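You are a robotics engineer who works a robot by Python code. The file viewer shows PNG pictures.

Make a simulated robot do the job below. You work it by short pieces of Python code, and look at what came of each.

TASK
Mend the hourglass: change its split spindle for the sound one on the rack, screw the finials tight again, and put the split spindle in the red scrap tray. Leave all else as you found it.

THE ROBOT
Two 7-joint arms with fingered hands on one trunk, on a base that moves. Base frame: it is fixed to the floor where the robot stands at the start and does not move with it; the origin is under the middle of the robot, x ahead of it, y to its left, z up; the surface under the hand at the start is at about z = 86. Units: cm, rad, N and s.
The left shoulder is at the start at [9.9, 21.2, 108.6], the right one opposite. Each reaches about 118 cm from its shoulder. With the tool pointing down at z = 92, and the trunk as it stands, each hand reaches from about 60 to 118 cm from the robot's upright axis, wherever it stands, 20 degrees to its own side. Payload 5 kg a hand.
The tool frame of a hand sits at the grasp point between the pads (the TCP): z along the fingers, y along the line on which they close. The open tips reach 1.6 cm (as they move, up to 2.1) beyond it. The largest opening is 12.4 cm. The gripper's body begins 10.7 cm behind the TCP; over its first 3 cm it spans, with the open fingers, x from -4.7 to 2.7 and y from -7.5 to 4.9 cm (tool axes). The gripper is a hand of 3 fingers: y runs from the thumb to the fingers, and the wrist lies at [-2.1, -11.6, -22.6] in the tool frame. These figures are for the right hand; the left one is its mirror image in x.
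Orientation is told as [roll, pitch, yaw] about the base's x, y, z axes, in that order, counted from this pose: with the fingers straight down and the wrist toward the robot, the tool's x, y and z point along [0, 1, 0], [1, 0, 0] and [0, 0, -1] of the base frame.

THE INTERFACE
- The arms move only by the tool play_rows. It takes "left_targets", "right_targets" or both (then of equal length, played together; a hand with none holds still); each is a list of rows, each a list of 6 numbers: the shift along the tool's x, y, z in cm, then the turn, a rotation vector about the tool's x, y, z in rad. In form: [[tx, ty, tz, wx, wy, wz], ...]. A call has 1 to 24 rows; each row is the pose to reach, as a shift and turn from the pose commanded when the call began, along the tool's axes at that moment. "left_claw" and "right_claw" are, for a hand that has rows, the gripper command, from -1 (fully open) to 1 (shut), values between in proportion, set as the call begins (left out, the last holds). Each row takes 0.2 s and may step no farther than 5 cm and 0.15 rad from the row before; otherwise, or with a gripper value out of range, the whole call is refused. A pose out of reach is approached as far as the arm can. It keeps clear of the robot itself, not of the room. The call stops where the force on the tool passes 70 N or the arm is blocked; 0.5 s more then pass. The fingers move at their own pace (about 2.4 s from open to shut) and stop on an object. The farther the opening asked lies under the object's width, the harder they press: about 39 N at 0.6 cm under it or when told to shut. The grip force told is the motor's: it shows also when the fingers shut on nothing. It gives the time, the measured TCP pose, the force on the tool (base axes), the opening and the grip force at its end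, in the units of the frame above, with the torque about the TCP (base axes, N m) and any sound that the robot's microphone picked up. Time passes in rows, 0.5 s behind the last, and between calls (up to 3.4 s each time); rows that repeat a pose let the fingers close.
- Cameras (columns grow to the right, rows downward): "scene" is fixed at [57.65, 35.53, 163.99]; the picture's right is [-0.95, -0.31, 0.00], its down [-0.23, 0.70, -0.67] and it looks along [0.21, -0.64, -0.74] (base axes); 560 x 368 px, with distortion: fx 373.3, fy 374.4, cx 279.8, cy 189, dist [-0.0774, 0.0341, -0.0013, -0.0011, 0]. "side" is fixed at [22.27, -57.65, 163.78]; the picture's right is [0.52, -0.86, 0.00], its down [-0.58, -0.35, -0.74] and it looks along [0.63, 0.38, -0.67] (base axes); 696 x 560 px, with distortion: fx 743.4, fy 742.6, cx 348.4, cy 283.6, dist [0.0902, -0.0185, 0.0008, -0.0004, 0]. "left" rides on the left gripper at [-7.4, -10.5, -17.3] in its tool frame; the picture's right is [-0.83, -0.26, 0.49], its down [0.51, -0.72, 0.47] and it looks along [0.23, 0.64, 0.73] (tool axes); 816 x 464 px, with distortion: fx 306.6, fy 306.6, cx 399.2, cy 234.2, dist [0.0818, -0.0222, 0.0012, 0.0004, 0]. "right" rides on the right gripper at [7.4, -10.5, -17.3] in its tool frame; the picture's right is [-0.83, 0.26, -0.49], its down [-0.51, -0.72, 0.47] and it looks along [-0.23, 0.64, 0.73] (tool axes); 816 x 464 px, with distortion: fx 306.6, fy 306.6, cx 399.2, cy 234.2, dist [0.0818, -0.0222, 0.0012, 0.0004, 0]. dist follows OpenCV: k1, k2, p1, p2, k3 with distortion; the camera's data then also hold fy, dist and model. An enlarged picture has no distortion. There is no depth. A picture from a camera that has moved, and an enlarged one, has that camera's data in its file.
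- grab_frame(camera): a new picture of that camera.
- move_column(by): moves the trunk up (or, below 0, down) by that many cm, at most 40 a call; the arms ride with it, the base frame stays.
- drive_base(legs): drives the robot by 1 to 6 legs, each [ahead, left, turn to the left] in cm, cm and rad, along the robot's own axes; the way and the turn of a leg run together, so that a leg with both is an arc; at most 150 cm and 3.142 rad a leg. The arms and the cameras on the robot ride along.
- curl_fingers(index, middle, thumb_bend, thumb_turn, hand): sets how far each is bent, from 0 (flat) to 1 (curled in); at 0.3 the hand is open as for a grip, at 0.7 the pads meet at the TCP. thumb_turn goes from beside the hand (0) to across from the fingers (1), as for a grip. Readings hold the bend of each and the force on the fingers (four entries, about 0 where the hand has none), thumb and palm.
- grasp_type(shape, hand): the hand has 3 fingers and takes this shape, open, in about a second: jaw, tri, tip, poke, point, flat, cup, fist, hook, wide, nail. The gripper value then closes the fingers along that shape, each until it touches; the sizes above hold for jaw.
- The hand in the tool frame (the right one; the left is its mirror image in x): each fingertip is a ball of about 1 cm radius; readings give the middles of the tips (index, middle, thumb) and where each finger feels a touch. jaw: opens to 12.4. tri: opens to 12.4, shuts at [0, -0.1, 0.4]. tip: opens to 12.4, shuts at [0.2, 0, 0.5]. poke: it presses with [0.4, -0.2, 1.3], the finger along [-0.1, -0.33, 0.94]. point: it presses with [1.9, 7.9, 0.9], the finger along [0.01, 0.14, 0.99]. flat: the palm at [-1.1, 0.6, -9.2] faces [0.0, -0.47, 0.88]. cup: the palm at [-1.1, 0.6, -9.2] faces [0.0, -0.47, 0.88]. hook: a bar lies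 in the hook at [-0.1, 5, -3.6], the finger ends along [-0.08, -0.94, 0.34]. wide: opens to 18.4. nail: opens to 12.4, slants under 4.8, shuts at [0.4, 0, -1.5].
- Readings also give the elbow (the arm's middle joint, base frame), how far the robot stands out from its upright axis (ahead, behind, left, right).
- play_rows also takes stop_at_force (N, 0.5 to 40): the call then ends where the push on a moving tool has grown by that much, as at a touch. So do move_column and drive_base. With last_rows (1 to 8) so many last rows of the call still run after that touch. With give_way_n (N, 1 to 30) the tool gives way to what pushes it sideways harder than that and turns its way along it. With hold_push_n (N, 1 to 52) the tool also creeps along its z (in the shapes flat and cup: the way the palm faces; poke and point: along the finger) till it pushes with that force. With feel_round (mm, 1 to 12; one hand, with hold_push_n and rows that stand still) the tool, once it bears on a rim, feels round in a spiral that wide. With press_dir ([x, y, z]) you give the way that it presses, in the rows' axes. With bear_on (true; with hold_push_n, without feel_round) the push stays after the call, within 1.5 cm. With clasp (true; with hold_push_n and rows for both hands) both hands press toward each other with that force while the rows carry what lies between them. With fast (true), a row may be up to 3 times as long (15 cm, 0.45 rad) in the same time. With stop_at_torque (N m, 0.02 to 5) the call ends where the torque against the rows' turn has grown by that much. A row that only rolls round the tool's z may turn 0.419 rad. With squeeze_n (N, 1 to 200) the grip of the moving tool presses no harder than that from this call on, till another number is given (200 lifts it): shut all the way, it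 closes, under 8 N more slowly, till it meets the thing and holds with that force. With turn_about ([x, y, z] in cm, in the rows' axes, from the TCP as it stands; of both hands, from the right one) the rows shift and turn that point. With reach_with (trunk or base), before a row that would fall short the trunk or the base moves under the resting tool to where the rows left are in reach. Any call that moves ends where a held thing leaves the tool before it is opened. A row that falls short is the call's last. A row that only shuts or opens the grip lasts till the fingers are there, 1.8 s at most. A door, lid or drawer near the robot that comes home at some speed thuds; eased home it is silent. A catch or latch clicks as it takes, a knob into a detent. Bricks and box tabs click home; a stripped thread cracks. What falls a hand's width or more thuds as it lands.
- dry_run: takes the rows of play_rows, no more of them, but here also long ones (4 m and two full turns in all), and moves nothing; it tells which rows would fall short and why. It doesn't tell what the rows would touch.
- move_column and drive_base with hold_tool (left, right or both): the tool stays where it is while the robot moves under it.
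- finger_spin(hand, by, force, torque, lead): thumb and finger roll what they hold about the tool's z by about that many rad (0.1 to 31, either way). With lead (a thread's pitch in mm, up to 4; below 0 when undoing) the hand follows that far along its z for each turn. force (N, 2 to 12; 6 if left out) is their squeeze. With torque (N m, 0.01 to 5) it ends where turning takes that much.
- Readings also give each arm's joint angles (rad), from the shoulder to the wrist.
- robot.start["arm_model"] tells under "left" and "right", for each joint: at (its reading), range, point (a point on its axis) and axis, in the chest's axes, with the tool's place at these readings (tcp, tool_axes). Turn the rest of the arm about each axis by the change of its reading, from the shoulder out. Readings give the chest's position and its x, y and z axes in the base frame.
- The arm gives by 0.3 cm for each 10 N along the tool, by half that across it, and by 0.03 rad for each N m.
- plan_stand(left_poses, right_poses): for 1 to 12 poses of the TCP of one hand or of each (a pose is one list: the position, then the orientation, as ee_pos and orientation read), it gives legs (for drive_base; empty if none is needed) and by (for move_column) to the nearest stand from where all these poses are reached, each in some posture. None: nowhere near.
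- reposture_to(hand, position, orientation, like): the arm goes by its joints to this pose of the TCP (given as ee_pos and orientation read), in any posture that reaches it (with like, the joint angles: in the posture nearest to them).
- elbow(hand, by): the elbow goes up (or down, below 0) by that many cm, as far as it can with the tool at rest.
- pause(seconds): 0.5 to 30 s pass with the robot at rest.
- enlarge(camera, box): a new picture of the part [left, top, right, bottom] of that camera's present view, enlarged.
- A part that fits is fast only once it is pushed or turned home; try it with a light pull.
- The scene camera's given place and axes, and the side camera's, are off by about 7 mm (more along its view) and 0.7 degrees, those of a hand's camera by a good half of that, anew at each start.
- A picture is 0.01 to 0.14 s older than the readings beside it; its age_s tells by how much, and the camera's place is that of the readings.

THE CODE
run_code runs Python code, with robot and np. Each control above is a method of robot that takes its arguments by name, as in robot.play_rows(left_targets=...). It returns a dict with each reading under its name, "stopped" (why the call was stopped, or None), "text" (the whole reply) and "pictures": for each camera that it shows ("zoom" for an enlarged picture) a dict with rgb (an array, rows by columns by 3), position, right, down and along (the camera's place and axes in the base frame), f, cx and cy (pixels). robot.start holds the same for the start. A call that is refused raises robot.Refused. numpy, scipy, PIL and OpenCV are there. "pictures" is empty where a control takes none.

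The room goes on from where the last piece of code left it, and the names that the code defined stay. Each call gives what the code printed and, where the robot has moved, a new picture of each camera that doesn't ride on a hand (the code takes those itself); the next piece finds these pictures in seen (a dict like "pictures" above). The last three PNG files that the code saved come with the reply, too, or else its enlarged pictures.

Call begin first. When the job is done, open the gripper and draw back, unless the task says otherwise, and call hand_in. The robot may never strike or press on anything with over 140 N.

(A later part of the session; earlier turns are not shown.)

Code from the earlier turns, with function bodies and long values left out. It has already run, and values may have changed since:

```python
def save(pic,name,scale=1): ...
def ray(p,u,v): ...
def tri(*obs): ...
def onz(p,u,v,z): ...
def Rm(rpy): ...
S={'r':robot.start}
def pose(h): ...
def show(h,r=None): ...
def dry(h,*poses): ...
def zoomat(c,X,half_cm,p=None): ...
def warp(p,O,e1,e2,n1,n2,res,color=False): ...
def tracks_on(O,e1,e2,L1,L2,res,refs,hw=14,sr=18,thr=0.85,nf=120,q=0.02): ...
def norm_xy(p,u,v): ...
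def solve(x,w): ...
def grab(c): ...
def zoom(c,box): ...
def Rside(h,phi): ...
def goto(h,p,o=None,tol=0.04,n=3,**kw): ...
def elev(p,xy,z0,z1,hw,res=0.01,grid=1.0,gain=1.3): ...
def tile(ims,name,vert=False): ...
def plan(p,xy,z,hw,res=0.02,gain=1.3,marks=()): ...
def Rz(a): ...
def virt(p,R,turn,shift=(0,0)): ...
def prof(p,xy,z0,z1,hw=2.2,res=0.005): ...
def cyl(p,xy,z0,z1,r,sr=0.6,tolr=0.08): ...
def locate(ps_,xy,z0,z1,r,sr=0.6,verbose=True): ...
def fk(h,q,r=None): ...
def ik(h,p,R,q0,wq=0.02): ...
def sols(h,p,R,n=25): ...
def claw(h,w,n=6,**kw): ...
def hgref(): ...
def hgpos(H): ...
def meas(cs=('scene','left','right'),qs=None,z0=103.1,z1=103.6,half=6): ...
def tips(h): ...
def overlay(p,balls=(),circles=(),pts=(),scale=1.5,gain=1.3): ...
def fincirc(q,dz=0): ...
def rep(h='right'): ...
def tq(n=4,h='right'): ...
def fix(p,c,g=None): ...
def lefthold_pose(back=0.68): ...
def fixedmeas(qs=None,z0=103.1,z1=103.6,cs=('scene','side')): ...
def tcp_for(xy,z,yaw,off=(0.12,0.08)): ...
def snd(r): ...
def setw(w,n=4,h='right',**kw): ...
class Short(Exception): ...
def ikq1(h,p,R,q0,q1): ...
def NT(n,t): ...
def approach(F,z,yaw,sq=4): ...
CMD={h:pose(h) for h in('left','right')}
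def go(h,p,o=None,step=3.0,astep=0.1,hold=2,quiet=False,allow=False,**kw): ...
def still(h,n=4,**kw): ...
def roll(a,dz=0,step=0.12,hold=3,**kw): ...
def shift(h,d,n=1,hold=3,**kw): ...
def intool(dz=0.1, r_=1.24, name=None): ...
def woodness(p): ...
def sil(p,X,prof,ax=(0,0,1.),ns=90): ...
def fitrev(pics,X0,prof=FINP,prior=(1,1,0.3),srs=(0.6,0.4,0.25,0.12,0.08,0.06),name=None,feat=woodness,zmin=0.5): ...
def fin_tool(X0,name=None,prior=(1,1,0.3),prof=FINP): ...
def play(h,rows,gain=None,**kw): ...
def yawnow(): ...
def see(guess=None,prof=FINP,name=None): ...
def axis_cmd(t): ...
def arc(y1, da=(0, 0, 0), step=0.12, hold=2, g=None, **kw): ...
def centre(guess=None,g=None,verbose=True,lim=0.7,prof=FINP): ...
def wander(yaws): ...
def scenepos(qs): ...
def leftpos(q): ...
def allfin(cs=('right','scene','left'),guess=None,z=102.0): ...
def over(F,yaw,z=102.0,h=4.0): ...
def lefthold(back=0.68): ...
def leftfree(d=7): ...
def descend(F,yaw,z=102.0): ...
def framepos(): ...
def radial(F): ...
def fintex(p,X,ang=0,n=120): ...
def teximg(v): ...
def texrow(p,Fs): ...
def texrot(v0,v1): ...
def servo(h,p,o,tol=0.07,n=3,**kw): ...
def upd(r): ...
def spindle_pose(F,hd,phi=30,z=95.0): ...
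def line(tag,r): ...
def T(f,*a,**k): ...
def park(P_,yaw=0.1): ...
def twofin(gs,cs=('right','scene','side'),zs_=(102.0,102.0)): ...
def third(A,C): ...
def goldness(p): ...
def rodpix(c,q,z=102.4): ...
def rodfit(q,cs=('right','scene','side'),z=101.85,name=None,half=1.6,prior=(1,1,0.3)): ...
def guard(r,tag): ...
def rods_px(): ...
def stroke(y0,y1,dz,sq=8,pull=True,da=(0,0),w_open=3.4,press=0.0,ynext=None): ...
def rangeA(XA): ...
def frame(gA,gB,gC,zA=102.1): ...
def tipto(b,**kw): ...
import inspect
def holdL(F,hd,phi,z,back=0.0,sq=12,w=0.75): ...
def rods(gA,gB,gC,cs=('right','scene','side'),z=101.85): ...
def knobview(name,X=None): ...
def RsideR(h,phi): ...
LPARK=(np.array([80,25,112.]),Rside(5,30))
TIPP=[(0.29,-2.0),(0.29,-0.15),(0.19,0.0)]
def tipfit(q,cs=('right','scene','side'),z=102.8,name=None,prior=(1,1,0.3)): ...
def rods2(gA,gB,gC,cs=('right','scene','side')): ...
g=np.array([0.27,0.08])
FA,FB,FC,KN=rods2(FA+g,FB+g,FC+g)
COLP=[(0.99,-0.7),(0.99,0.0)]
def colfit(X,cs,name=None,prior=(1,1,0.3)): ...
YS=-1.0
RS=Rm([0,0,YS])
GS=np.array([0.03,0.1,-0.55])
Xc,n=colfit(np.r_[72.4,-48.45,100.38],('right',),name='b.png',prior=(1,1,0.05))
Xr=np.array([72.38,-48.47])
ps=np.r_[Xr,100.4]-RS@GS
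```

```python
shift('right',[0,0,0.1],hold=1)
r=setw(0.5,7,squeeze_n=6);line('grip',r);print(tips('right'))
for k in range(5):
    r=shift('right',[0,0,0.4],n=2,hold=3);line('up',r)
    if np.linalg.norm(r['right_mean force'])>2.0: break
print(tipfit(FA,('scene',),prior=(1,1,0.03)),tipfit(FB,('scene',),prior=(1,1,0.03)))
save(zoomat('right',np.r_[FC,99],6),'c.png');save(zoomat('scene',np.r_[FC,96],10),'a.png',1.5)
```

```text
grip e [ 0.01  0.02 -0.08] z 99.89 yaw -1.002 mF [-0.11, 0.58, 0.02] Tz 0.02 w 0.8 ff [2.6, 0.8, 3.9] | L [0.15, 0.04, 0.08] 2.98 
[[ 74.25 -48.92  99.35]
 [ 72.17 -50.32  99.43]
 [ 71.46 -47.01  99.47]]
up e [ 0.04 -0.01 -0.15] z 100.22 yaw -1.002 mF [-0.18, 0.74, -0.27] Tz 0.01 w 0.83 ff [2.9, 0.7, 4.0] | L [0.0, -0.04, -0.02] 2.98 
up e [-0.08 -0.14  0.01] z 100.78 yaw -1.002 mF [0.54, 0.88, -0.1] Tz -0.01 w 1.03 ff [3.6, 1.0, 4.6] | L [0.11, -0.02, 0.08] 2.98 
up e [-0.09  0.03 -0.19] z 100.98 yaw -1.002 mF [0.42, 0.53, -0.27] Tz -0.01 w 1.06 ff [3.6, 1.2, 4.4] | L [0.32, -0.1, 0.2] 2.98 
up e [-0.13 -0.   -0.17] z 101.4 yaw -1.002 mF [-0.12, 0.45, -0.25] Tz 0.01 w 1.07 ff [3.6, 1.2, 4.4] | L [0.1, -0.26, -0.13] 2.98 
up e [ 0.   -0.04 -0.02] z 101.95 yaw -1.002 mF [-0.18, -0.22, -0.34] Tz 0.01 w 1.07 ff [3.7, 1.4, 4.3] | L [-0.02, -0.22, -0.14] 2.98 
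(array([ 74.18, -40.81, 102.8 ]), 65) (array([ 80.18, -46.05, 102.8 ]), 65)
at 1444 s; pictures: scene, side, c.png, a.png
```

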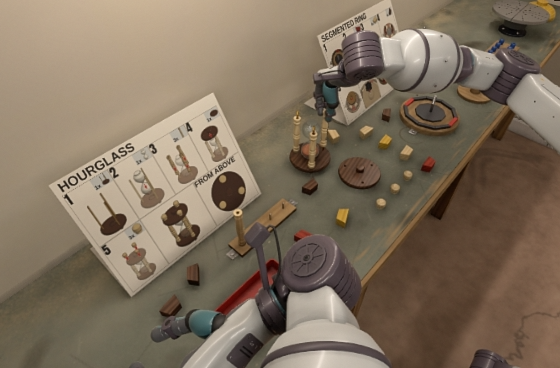

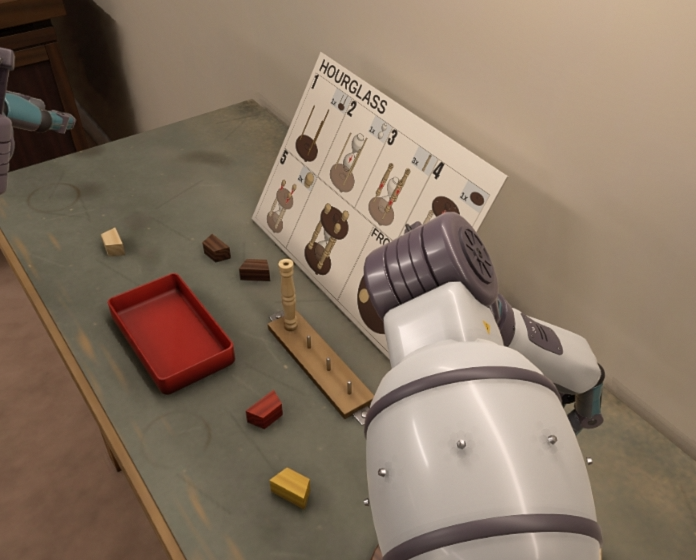

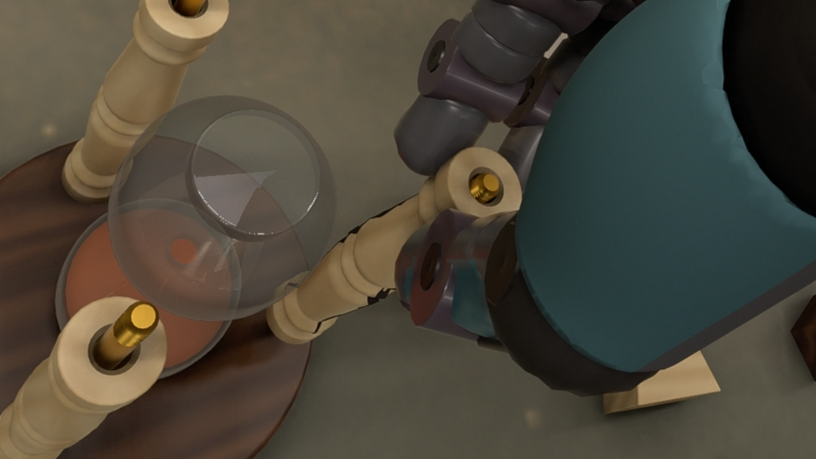

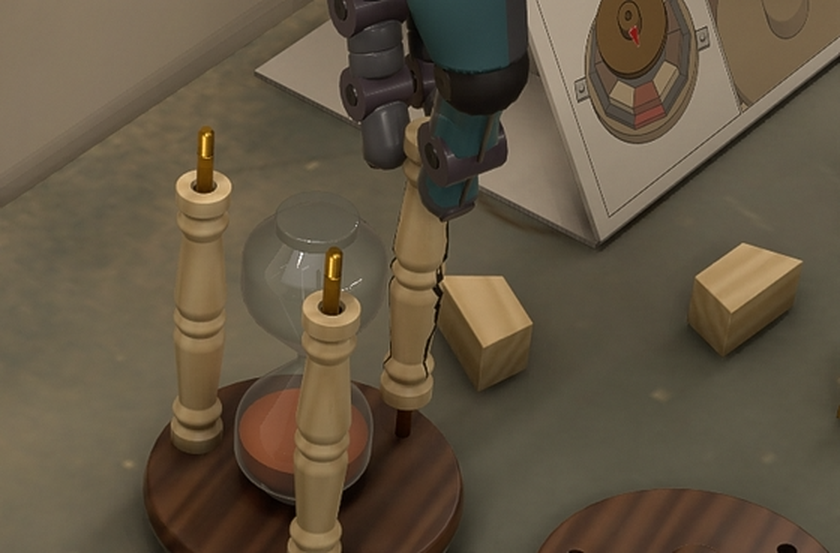

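```python
xy0=CMD['right'][0][:2].copy();print(xy0)
for k in range(10):
    r=shift('right',[0,0,1.4],n=4,hold=3,stop_at_force=2.5);line('up',r)
    if r['stopped'] or np.linalg.norm(r['right_mean force'])>1.8: break
print(S['r']['right_joint angles'])
print(tipfit(FA,('scene',),prior=(1,1,0.03)),tipfit(FB,('scene',),prior=(1,1,0.03)))
save(zoomat('right',np.r_[FC,106],7),'c.png');save(zoomat('scene',np.r_[FC,103],14),'a.png',1.5)
```

```text
[ 72.36 -48.41]
up e [-0.07 -0.03 -0.13] z 103.24 yaw -1.002 mF [0.61, 0.01, -0.37] Tz 0.0 w 1.07 ff [3.8, 1.3, 4.3] | L [-0.04, 0.09, -0.24] 2.98 
up e [-0.01 -0.06  0.09] z 104.86 yaw -1.002 mF [-0.5, 0.46, -0.35] Tz 0.0 w 1.0 ff [3.1, 1.6, 3.9] | L [0.3, -0.24, -0.25] 2.98 
up e [-0.22 -0.04  0.18] z 106.35 yaw -1.002 mF [-0.35, 0.25, -0.41] Tz 0.01 w 0.93 ff [3.5, 1.4, 3.9] | L [-0.26, -0.19, 0.29] 2.98 
up e [-0.06  0.01 -0.09] z 107.48 yaw -1.002 mF [-0.01, -0.12, -0.29] Tz 0.02 w 0.93 ff [3.4, 1.4, 3.9] | L [-0.22, -0.28, 0.12] 2.98 
up e [ 0.05 -0.06 -0.16] z 108.81 yaw -1.002 mF [-0.26, -0.3, -0.48] Tz -0.03 w 0.93 ff [3.6, 1.5, 3.9] | L [0.01, -0.12, -0.31] 2.98 
up e [-0.07 -0.07 -0.08] z 110.29 yaw -1.002 mF [-0.07, -0.03, -0.17] Tz 0.0 w 0.93 ff [3.5, 1.5, 3.9] | L [0.26, 0.01, -0.04] 2.98 
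up e [-0.09  0.07 -0.13] z 111.64 yaw -1.002 mF [-0.2, -0.17, -0.38] Tz 0.0 w 0.93 ff [3.6, 1.5, 3.9] | L [0.0, 0.06, 0.03] 2.98 
up e [ 0.   -0.   -0.07] z 113.1 yaw -1.002 mF [-0.27, -0.18, -0.25] Tz 0.01 w 0.93 ff [3.4, 1.4, 3.7] | L [0.04, -0.21, -0.26] 2.98 
up e [ 0.01 -0.05 -0.09] z 114.48 yaw -1.002 mF [0.3, -0.18, -0.08] Tz 0.0 w 1.09 ff [3.5, 1.2, 4.0] | L [0.18, 0.23, -0.3] 2.98 
up e [ 0.03 -0.13 -0.15] z 115.82 yaw -1.002 mF [-0.05, 0.17, -0.25] Tz 0.01 w 1.09 ff [3.3, 1.5, 4.0] | L [0.04, -0.35, -0.13] 2.98 
[2.318, 0.703, -1.227, 1.604, 1.005, -1.963, 1.36]
(array([ 74.16, -40.83, 102.8 ]), 65) (array([ 80.19, -46.05, 102.8 ]), 63)
at 1460 s; pictures: scene, side, c.png, a.png
```

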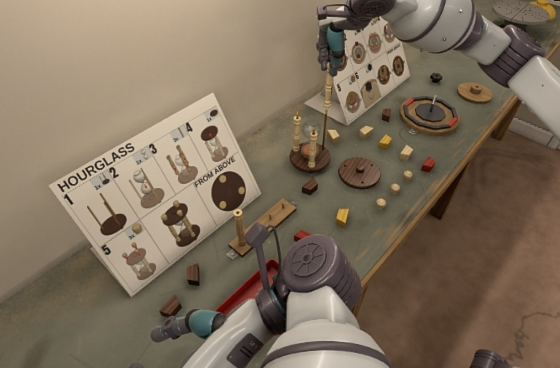

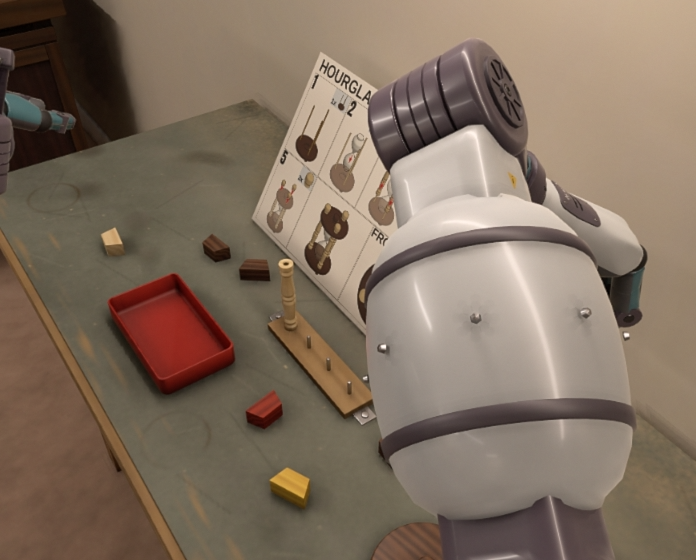

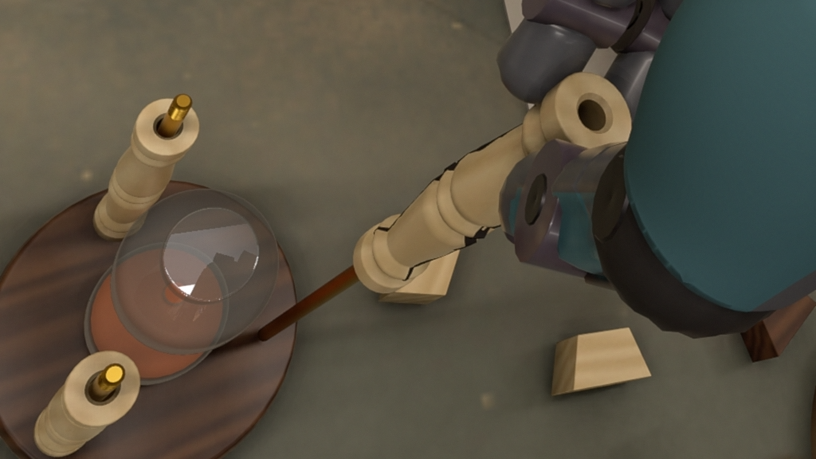

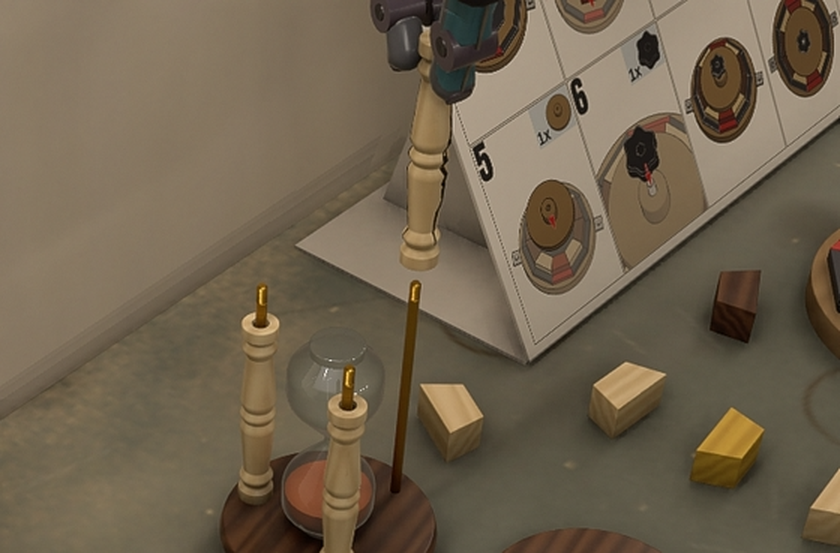

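```python
BOXS=[290,225,470,327]
REFS=zoom('right',BOXS);POSES=pose('right');CMDS=CMD['right'];REFS2=zoomat('scene',np.r_[FC,104],3);save(REFS,'refs.png')
shift('right',[0,0,1.5],n=2,hold=1)
R22=RsideR(65,22)
W=[([66,-42,117],Rm([0,0,-0.8])),([65,-28,112],Rm([0,0,-0.43])),([66,-20,104],RsideR(65,50)),([68,-10,99],R22),([71.1,-2.1,96],R22),([71.1,-2.1,91.6],R22)]
dry('right',*W)
for p_,R_ in W[:4]: go('right',p_,R_,step=2.0,astep=0.08)
print(S['r']['right_joint angles'],S['r']['right_elbow'])
save(grab('right'),'c.png')
```

```text
every row is in reach
right fingertips at the last pose, as now bent (base frame): [[72.5, -1.7, 92.6], [72.2, -2.6, 90.3], [69.6, -1.1, 91.5]]
right t 1462.2 pos [66.02, -42.23, 117.06] ori [-0.001, 0.001, -0.803] F [0.4, 0.6, -0.8] T [-0.02, 0.0, 0.02] w 0.83 gf 4.1 ff [3.3, 2.0, 0.1, 0.1, 3.9, 0.1] stop None
right t 1464.4 pos [65.02, -27.88, 111.84] ori [0.0, 0.005, -0.436] F [0.0, 0.1, -0.5] T [0.02, 0.01, 0.02] w 0.83 gf 4.2 ff [3.2, 2.0, 0.0, 0.0, 3.8, 0.0] stop None
right t 1466.7 pos [65.83, -19.93, 104.14] ori [0.699, -0.004, -0.433] F [-0.5, 0.6, -0.9] T [-0.02, -0.01, 0.01] w 1.0 gf 4.5 ff [2.8, 1.5, 0.0, 0.0, 3.5, 0.1] stop None
right t 1468.7 pos [68.04, -9.93, 98.92] ori [1.187, -0.003, -0.436] F [-0.3, 0.7, -0.3] T [0.0, 0.03, 0.0] w 0.84 gf 4.1 ff [3.6, 1.9, 0.0, 0.0, 4.0, 0.0] stop None
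[1.695, 0.756, -1.22, 2.246, 0.408, -0.826, 2.26] [25.7, -61.65, 96.37]
at 1469 s; pictures: scene, side, refs.png, c.png
```

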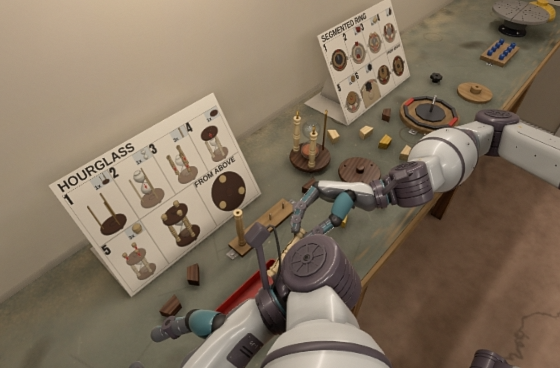

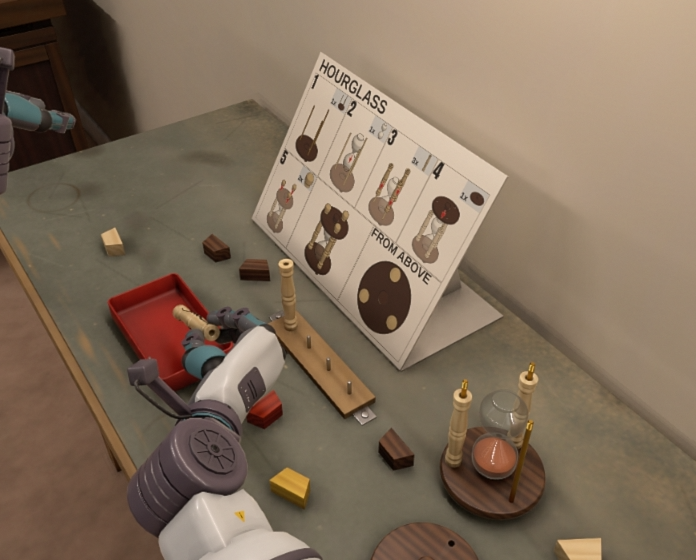

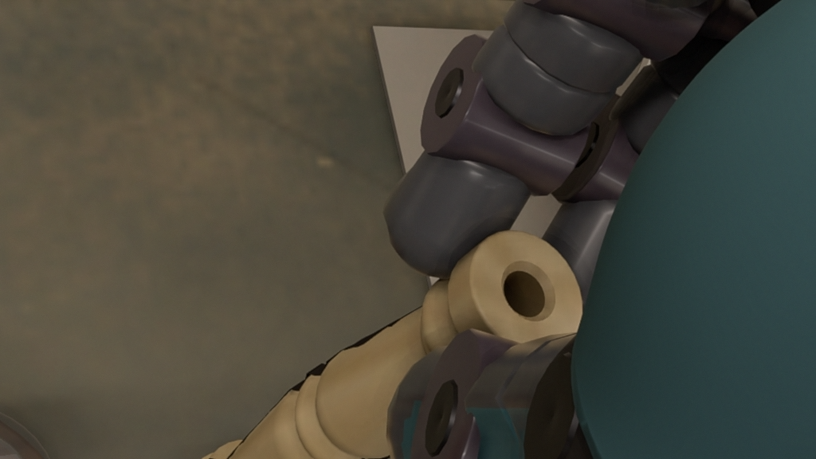

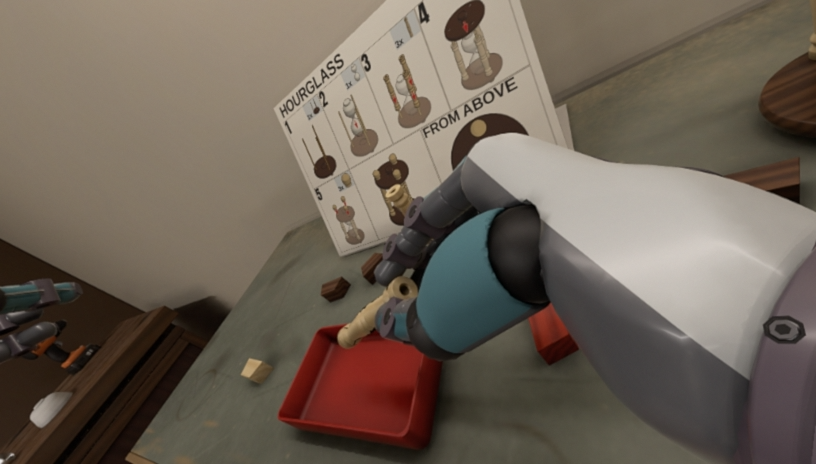

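```python
r=robot.elbow(hand='right',by=14);upd(r);print(r['stopped'],r['right_joint angles'],r['right_elbow']);show('right')
print(CMD['right'][0])
pr_=grab('right');ps_=grab('side')
zr=zoom('right',[260,290,500,450]);zs=zoom('side',[90,250,270,400])
p,R=pose('right')
foot=p+R@np.array([0,0.1,11.35])
trayc=[(72,13),(82,9),(74.5,-8),(64,-4.5)]
tile([overlay(z_,pts=[foot]+[np.r_[c_,88.5] for c_ in trayc],scale=1.2) for z_ in (zr,zs)],'a.png')
```

```text
None [2.112, 0.789, -1.689, 2.244, 0.213, -0.724, 2.707] [27.73, -63.96, 109.89]
right t 1470.5 pos [67.92, -9.92, 98.95] ori [1.189, -0.003, -0.436] F [-0.4, 0.6, -0.9] T [-0.01, 0.06, 0.03] w 0.83 gf 4.1 ff [3.1, 1.7, 0.0, 0.0, 3.4, 0.0] stop None
[68.01 -9.98 98.98]
at 1470 s; pictures: scene, side, a.png
```

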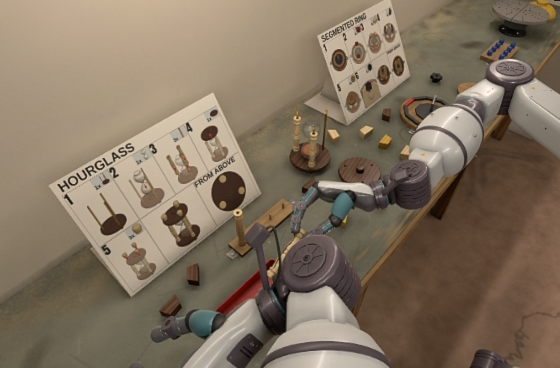

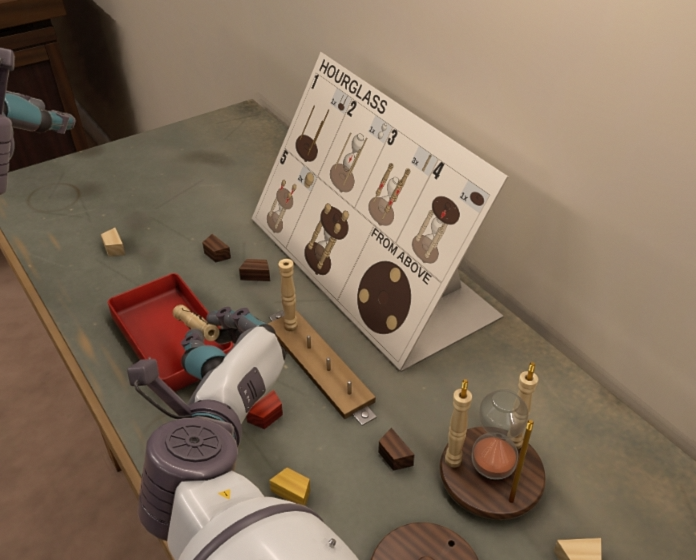

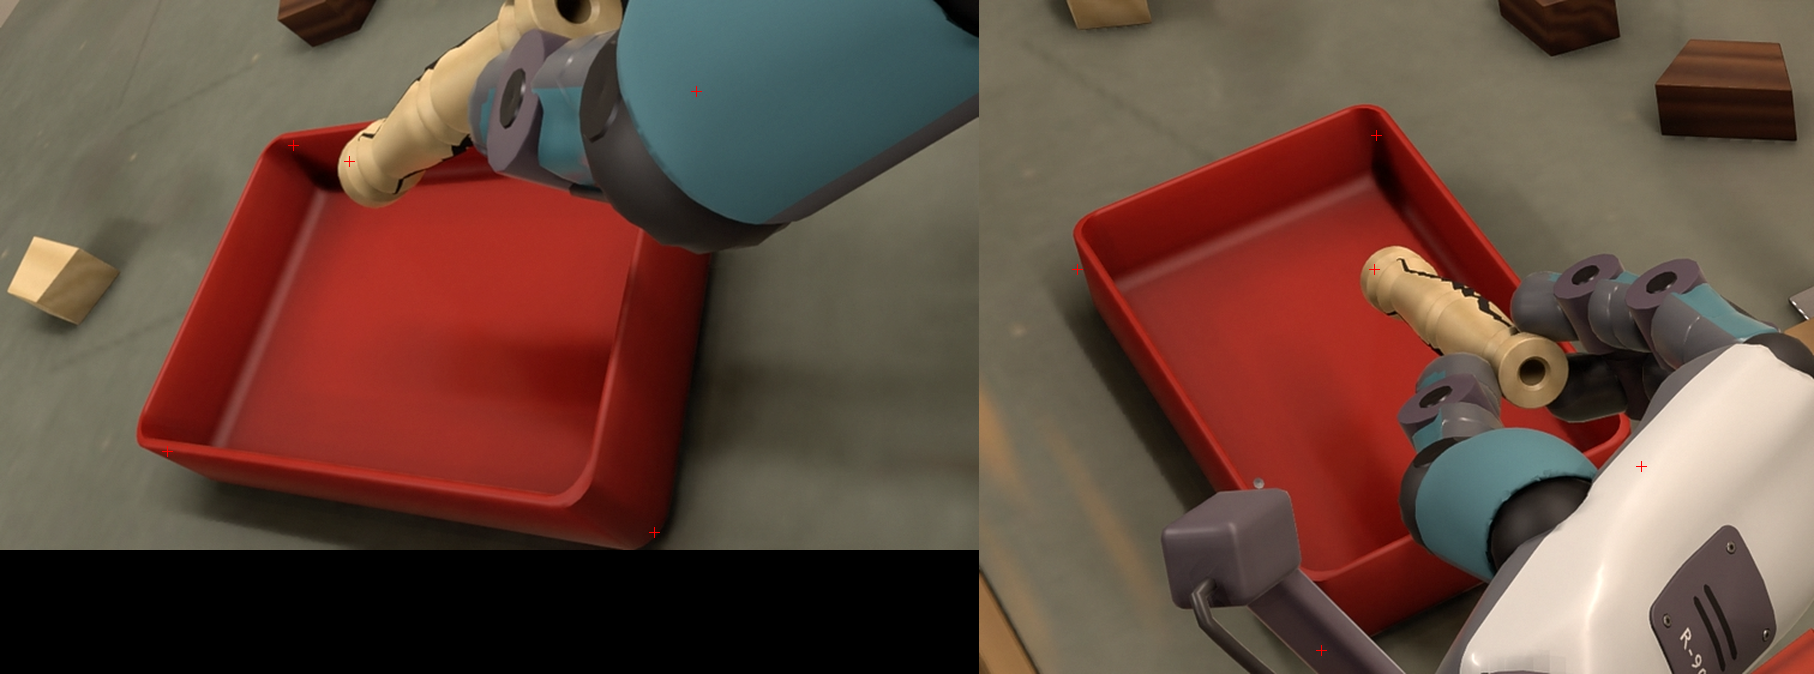

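```python
f=lambda u,v,o=0:((u-o+0.5)/1.2-0.5,(v+0.5)/1.2-0.5)
TC=[]
for a_,b_ in [((140,434),(1078,224)),((278,135),(1372,106)),((576,500),(1314,579))]:
    X,e=tri((zr,*f(*a_)),(zs,*f(*b_,979)));print(X,e);TC.append(X)
TC.append(onz(zs,*f(1627,428,979),np.mean([c_[2] for c_ in TC])));print(TC[-1]);TM=np.mean(TC,0);print(TM)
print(tri((zr,*f(380,168)),(zs,*f(1393,277,979))),foot)
q0=np.array(S['r']['right_joint angles'])
for ph,zz in ((22,92),(30,93.5)):
    q,e,m=ik('right',np.array([71.5,-0.5,zz]),RsideR(65,ph),q0);print(q,e,m);print(fk('right',q)[2][3:])
```

```text
[73.23 14.38 88.69] [0.22, 0.22]
[83.08 10.08 88.51] [0.05, 0.05]
[64.04 -4.5  91.38] [0.26, 0.26]
[74.83 -7.34 89.53]
[73.79  3.15 89.53]
(array([74.17,  0.71, 92.42]), [0.06, 0.06]) [72.47 -0.42 94.72]
[ 1.97  0.55 -1.69  2.11  0.06 -0.84  2.76] 7.427776358971974e-06 0.24123739643857434
[[ 36.02 -56.32 103.8 ]
 [ 43.33 -43.91 101.47]
 [ 51.83 -15.28  98.45]
 [ 56.55 -12.99  96.82]]
[ 2.12  0.52 -1.75  2.12  0.27 -0.9   2.66] 6.029425473267999e-06 0.33932822604585633
[[ 37.78 -55.55 109.89]
 [ 44.76 -42.99 107.32]
 [ 52.3  -14.27 102.91]
 [ 56.91 -12.23 100.72]]
at 1470 s; pictures: none, as the robot has not moved
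```

```python
psc=grab('scene');TC=[]
for a_,b_ in [((250,351),(109,300)),((213,315),(176,274)),((306,291),(167,390)),((272,260),(234,350))]:
    X,e=tri((psc,*a_),(ps_,*b_));print(X,e);TC.append(X)
TM=np.mean(TC,0);print(TM)
R26=RsideR(65,26);tv=np.array([np.cos(np.radians(65)),np.sin(np.radians(65))])
pt=np.r_[TM[:2]-4.2*tv,97.5]
go('right',pt,R26,step=1.5,stop_at_force=4);print(S['r']['right_elbow'])
r=go('right',np.r_[pt[:2],93.4],R26,step=0.7,stop_at_force=2.5,allow=True);print(S['r']['right_elbow'],r.get('right_mean force'))
save(zoom('side',[90,250,290,420]),'a.png');save(grab('right'),'c.png')
```

```text
[72.43 13.55 89.5 ] [0.46, 0.46]
[82.15  9.15 89.41] [0.15, 0.15]
[65.45 -3.28 87.08] [0.2, 0.2]
[74.77 -7.55 88.72] [0.02, 0.02]
[73.7   2.97 88.68]
right t 1475.2 pos [71.85, -0.67, 97.41] ori [1.124, 0.001, -0.439] F [0.4, 0.7, 0.6] T [0.0, 0.02, -0.04] w 0.83 gf 4.5 ff [3.1, 1.6, 0.0, 0.1, 3.5, 0.0] stop None
[36.31, -56.44, 106.64]
right t 1477.7 pos [72.07, -0.77, 93.3] ori [1.114, 0.001, -0.44] F [0.0, -0.9, 0.5] T [-0.06, 0.0, 0.05] w 0.83 gf 4.1 ff [3.1, 1.7, 0.0, 0.1, 3.6, 0.0] stop None
[36.11, -56.17, 104.18] [0.28, 0.16, -0.15]
at 1478 s; pictures: scene, side, a.png, c.png
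```

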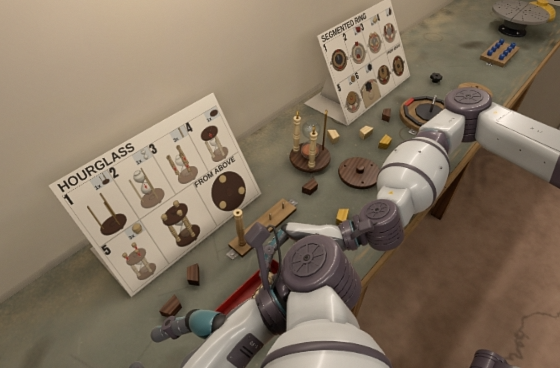

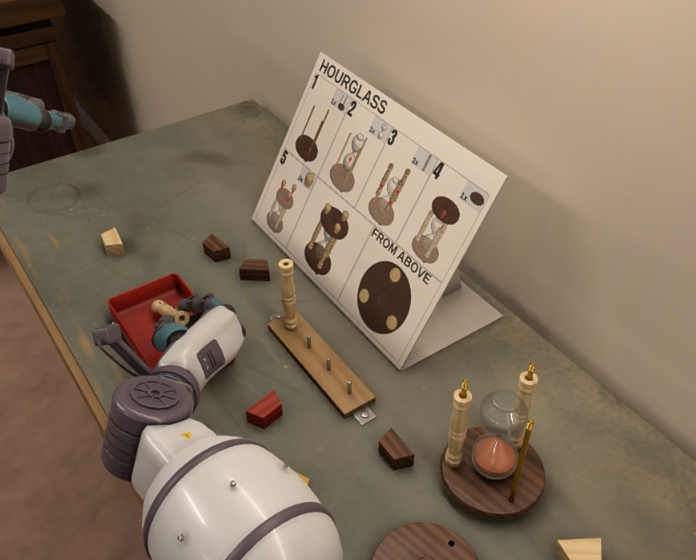

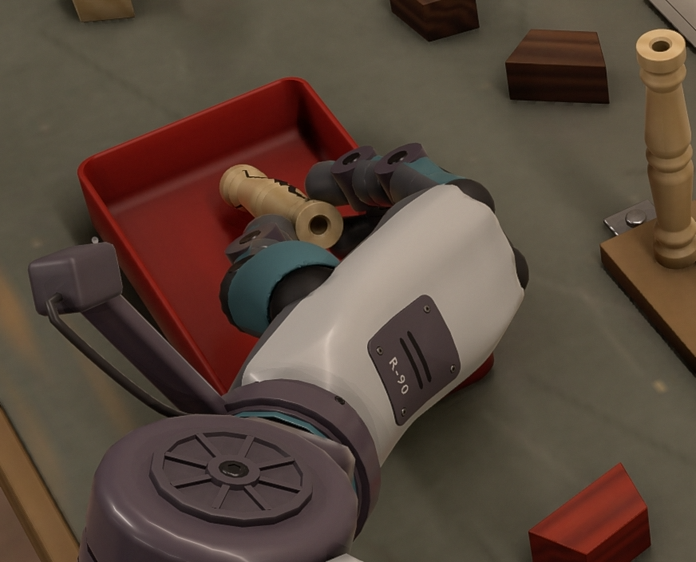

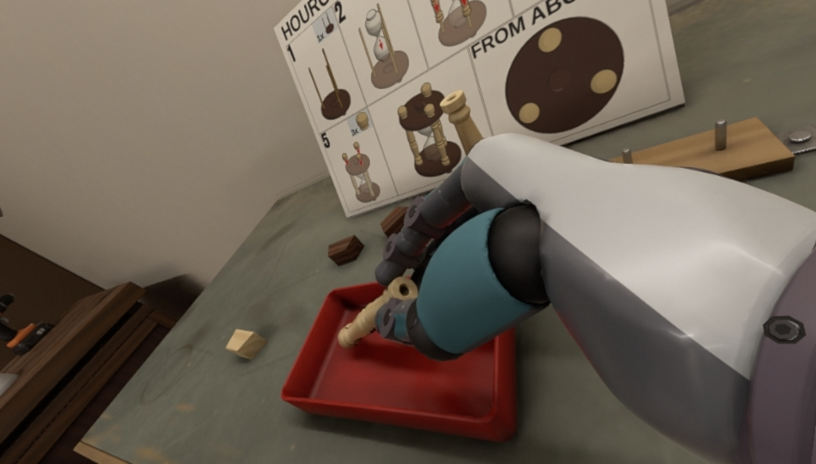

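```python
r=go('right',np.r_[pt[:2]-0.3*tv,91.7],R26,step=0.3,stop_at_force=2.0,allow=True,hold=3);print(S['r']['right_elbow'],r.get('right_mean force'))
save(grab('right'),'a.png')
r=setw(2.6,5);print(r['text'][-400:])
r=setw(4.0,4)
shift('right',[0,0,7],n=5,hold=2,stop_at_force=4);show('right')
save(grab('right'),'c.png')
```

```text
right t 1479.6 pos [71.63, -1.23, 91.68] ori [1.114, 0.001, -0.441] F [-0.6, -0.8, 0.7] T [0.04, 0.03, -0.01] w 0.83 gf 4.7 ff [3.6, 2.0, 0.1, 0.0, 3.9, 0.1] stop None
[35.5, -56.52, 102.74] [-0.28, -0.23, 0.45]
1.946, 0.555, -1.627, 2.105, 0.183, -0.864, 2.599]
right_elbow: [35.75, -56.43, 102.7]
right joints allow a turn about the tool's z of: [1.745, -6.283]
trunk travel left (down, up): [-31.6, 24.8]
robot x, y, heading: [0.03, -0.04, -0.304]
stands out: [75.5, 29.1, 72.9, 50.8]
chest position: [7.34, -2.23, 113.62]
chest axes: [[0.79, -0.244, -0.5624], [0.2951, 0.9555, 0.0], [0.5373, -0.166, 0.8269]]
right t 1486.6 pos [71.82, -1.11, 98.63] ori [1.114, 0.001, -0.44] F [0.2, 0.9, -0.8] T [-0.01, 0.01, 0.0] w 3.97 gf 0.1 ff [0.0, 0.0, 0.1, 0.0, 0.1, 0.0] stop None
at 1487 s; pictures: scene, side, a.png, c.png
```

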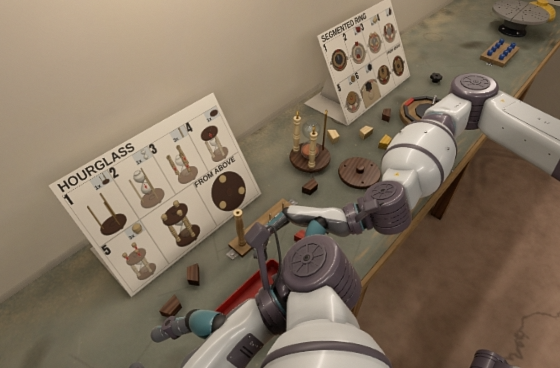

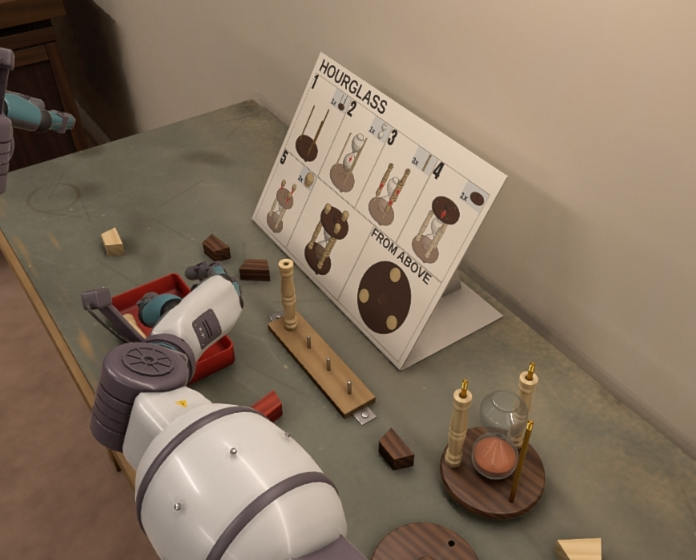

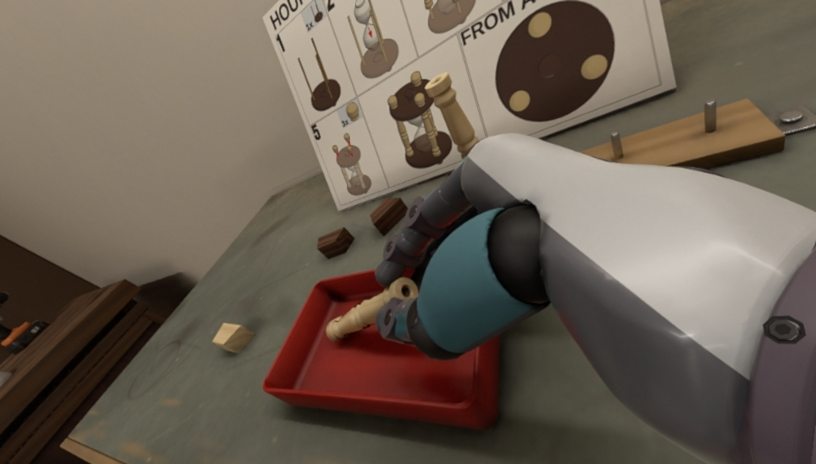

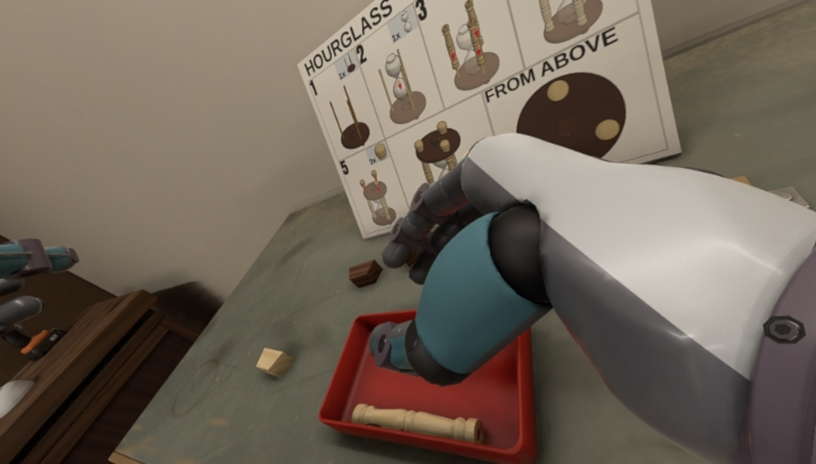

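```python
SR=np.array([83.68,-10.79]);YR=0.0;RR=Rm([0,0,YR])
pr0=np.r_[SR,99.2]-RR@GS
W=[([69,-12,106],RsideR(65,45)),([73,-15,110],Rm([0,0,-0.3])),(pr0+[0,0,8],RR)]
dry('right',*W,(pr0,RR),(pr0+[0,0,16],RR))
for p_,R_ in W: go('right',p_,R_,step=2.5,astep=0.1)
setw(3.3,4)
servo('right',pr0+[0,0,4],RR)
print(S['r']['right_joint angles'],S['r']['right_elbow'])
print(colfit(np.r_[SR,99.2],('right',),name='b.png',prior=(1,1,0.3)))
save(zoomat('right',np.r_[SR,96],7),'c.png')
```

```text
every row is in reach
right fingertips at the last pose, as now bent (base frame): [[86.6, -9.5, 114.2], [86.5, -12.0, 114.2], [80.5, -11.0, 114.4]]
right t 1488.5 pos [69.03, -12.09, 105.94] ori [0.786, 0.002, -0.438] F [0.1, -0.4, -0.8] T [0.02, 0.01, 0.02] w 3.98 gf 0.1 ff [0.0, 0.0, 0.0, 0.0, 0.0, 0.1] stop None
right t 1490.9 pos [72.97, -15.01, 110.05] ori [-0.001, -0.003, -0.296] F [-0.1, 1.1, 0.7] T [0.01, 0.02, 0.0] w 3.98 gf 0.1 ff [0.1, 0.0, 0.0, 0.0, 0.0, 0.0] stop None
right t 1492.7 pos [83.59, -10.88, 106.7] ori [-0.002, -0.003, 0.0] F [0.4, 0.3, 0.3] T [-0.02, -0.03, 0.01] w 3.98 gf 0.0 ff [0.1, 0.0, 0.0, 0.1, 0.0, 0.0] stop None
right servo err [ 0.04 -0.07  0.02] [-0.002, -0.003, 0.0] [0.15, -0.3, -0.21]
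[2.494, 0.283, -1.742, 1.532, 1.33, -1.145, 1.056] [42.2, -45.58, 126.95]
(array([ 83.24, -10.88,  99.2 ]), 31)
at 1498 s; pictures: scene, side, b.png, c.png
```

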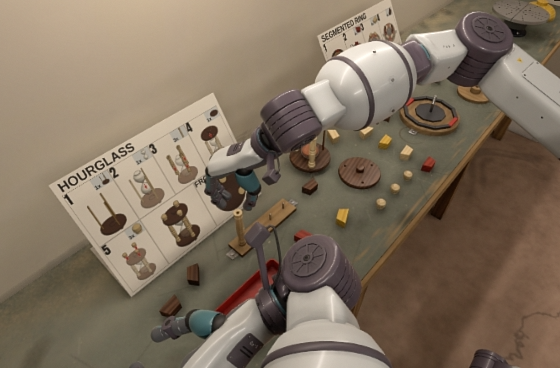

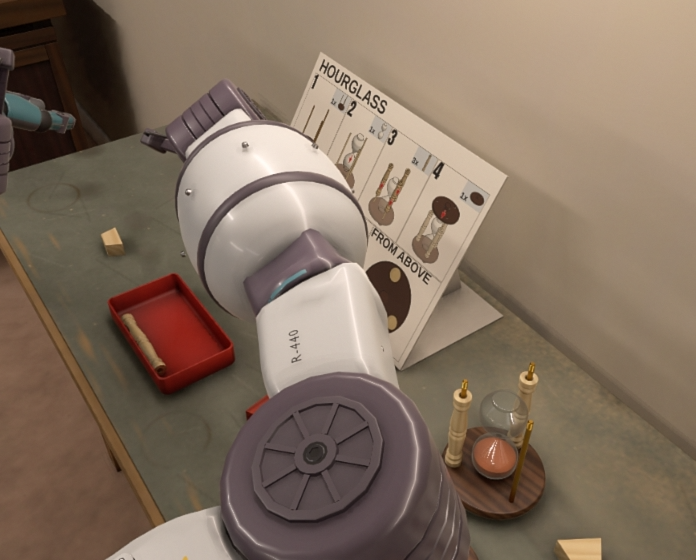

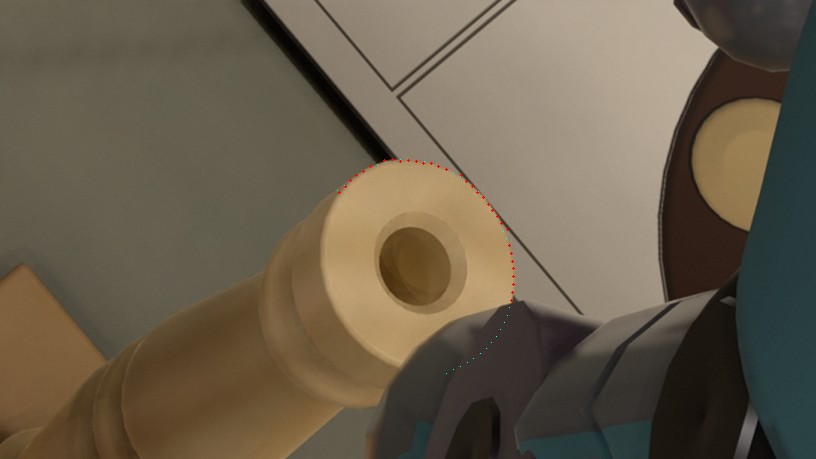

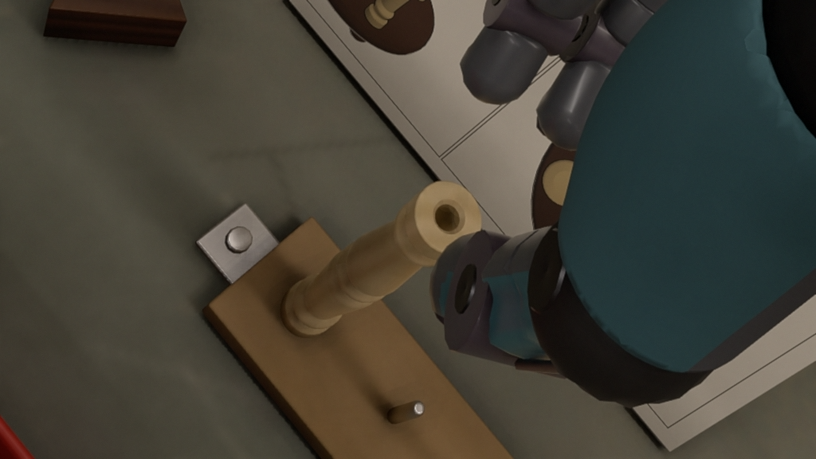

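```python
SR2=np.array([83.26,-10.88]);pr0=np.r_[SR2,99.2]-RR@GS+[0,0,0.08]
servo('right',pr0+[0,0,2.0],RR)
X,n=colfit(np.r_[SR2,99.2],('right',),prior=(1,1,0.1));print(X,n)
go('right',pr0,RR,step=0.4,stop_at_force=1.5);servo('right',pr0,RR)
X,n=colfit(np.r_[SR2,99.2],('right',),prior=(1,1,0.1));p,R=pose('right');print(X,n,R.T@(X-p))
tile([overlay(REFS,scale=1),overlay(zoom('right',BOXS),scale=1)],'a.png');save(zoomat('scene',np.r_[SR,98],5),'b.png',1.5)
```

```text
right servo err [ 0.05  0.06 -0.04] [-0.002, -0.003, 0.0] [-0.17, 0.2, 0.02]
[ 83.37 -10.73  99.2 ] 38
right t 1502.8 pos [83.05, -10.81, 98.7] ori [-0.002, -0.003, -0.002] F [-1.3, 0.4, 0.1] T [0.0, 0.01, 0.03] w 3.42 gf 0.1 ff [0.1, 0.0, 0.0, 0.1, 0.0, 0.1] stop None
right servo err [-0.22 -0.01 -0.13] [-0.002, -0.005, 0.0] [0.15, 0.05, 0.14]
[ 83.38 -10.83  99.21] 45 [ 0.07  0.   -0.35]
at 1506 s; pictures: scene, side, a.png, b.png
```

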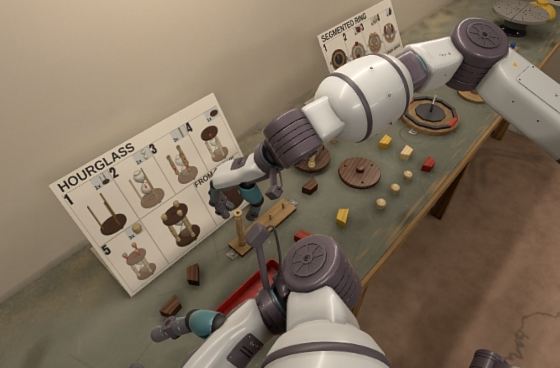

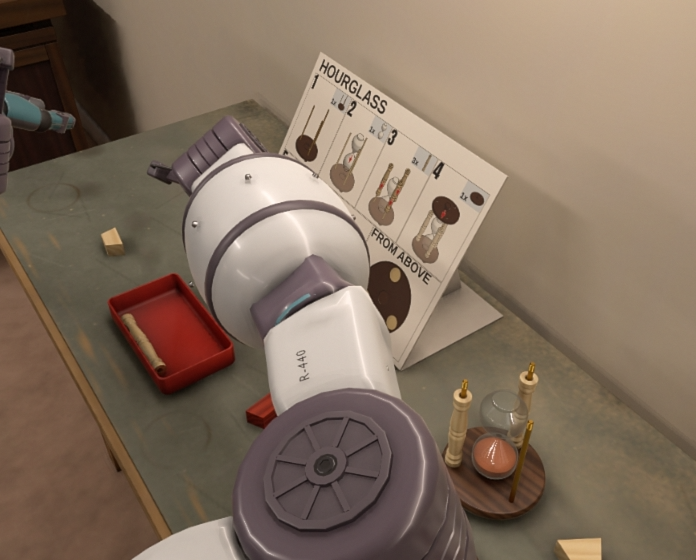

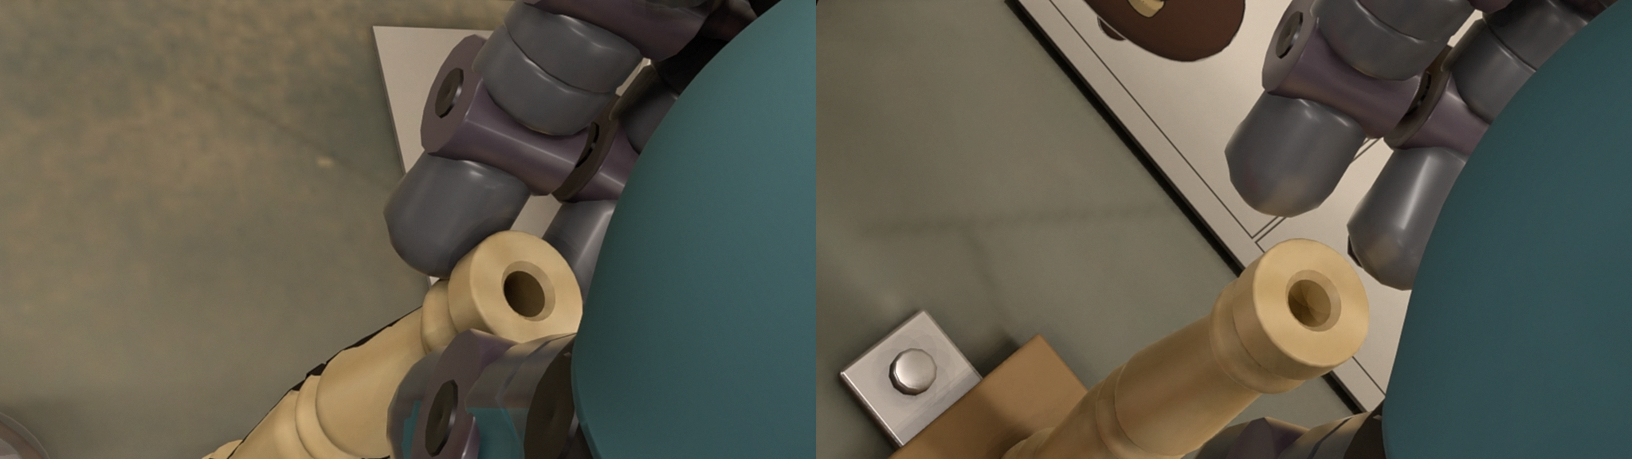

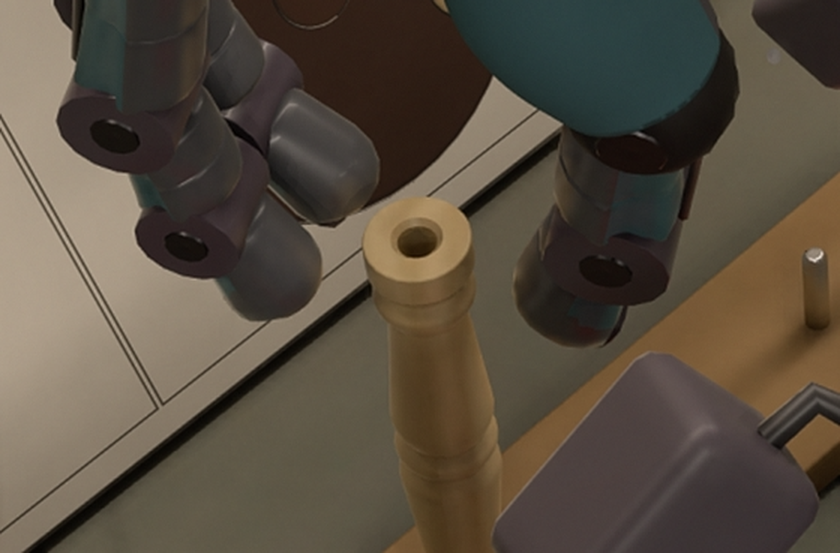

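```python
def toolpt(pic,pose_,u,v,zt):
    p,R=pose_;o,d=ray(pic,u,v);o=R.T@(o-p);d=R.T@d;return o+d*(zt-o[2])/d[2]
GS2=toolpt(REFS,POSES,524,291,-0.5);print('ref',GS2)
X,n=colfit(np.r_[83.38,-10.83,99.2],('right',),prior=(1,1,0.1));p,R=pose('right');t=R.T@(X-p);print(t)
shift('right',R@(t-GS2),hold=3)
X,n=colfit(np.r_[83.38,-10.83,99.2],('right',),prior=(1,1,0.1));p,R=pose('right');t=R.T@(X-p);print(t,p)
za=zoom('right',BOXS)
r=setw(0.5,8,squeeze_n=6);line('grip',r)
zb=zoom('right',BOXS)
for k in range(5):
    r=shift('right',[0,0,0.8],n=3,hold=3);line('up',r)
    if np.linalg.norm(r['right_mean force'])>2.5: break
tile([tile([overlay(REFS,scale=1),overlay(za,scale=1)],None),tile([overlay(zb,scale=1),overlay(zoom('right',BOXS),scale=1)],None)],'a.png',vert=True)
save(zoomat('scene',np.r_[SR,96],10),'b.png',1.5)
```

```text
ref [-0.23  0.47 -0.5 ]
[ 0.07 -0.   -0.35]
[-0.07  0.45 -0.52] [ 82.89 -10.73  98.69]
grip e [ 0.16 -0.02  0.02] z 98.68 yaw -0.002 mF [0.17, 0.11, 0.01] Tz -0.01 w 1.26 ff [2.4, 2.4, 4.1] | L [0.03, -0.06, -0.11] 2.98 
up e [-0.05  0.04  0.01] z 99.47 yaw -0.002 mF [0.14, 0.31, -0.02] Tz 0.01 w 1.26 ff [2.4, 2.4, 4.0] | L [-0.17, -0.12, 0.16] 2.98 
up e [0.04 0.06 0.01] z 100.27 yaw -0.002 mF [0.37, -0.1, -0.12] Tz 0.02 w 1.26 ff [2.3, 2.4, 4.0] | L [0.25, -0.06, 0.12] 2.98 
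up e [-0.1  -0.07 -0.17] z 100.89 yaw -0.002 mF [0.26, 0.14, 0.16] Tz 0.0 w 1.26 ff [2.5, 2.4, 4.1] | L [0.13, -0.02, 0.12] 2.98 
up e [-0.06 -0.02  0.01] z 101.87 yaw -0.002 mF [0.42, -0.14, -0.38] Tz 0.0 w 1.26 ff [2.4, 2.5, 4.1] | L [-0.27, -0.06, -0.01] 2.98 
up e [ 0.03 -0.2   0.14] z 102.8 yaw 0.0 mF [0.25, 0.19, -0.01] Tz 0.02 w 1.21 ff [2.0, 2.9, 4.1] | L [0.19, -0.14, 0.02] 2.98
at 1516 s; pictures: scene, side, a.png, b.png
```

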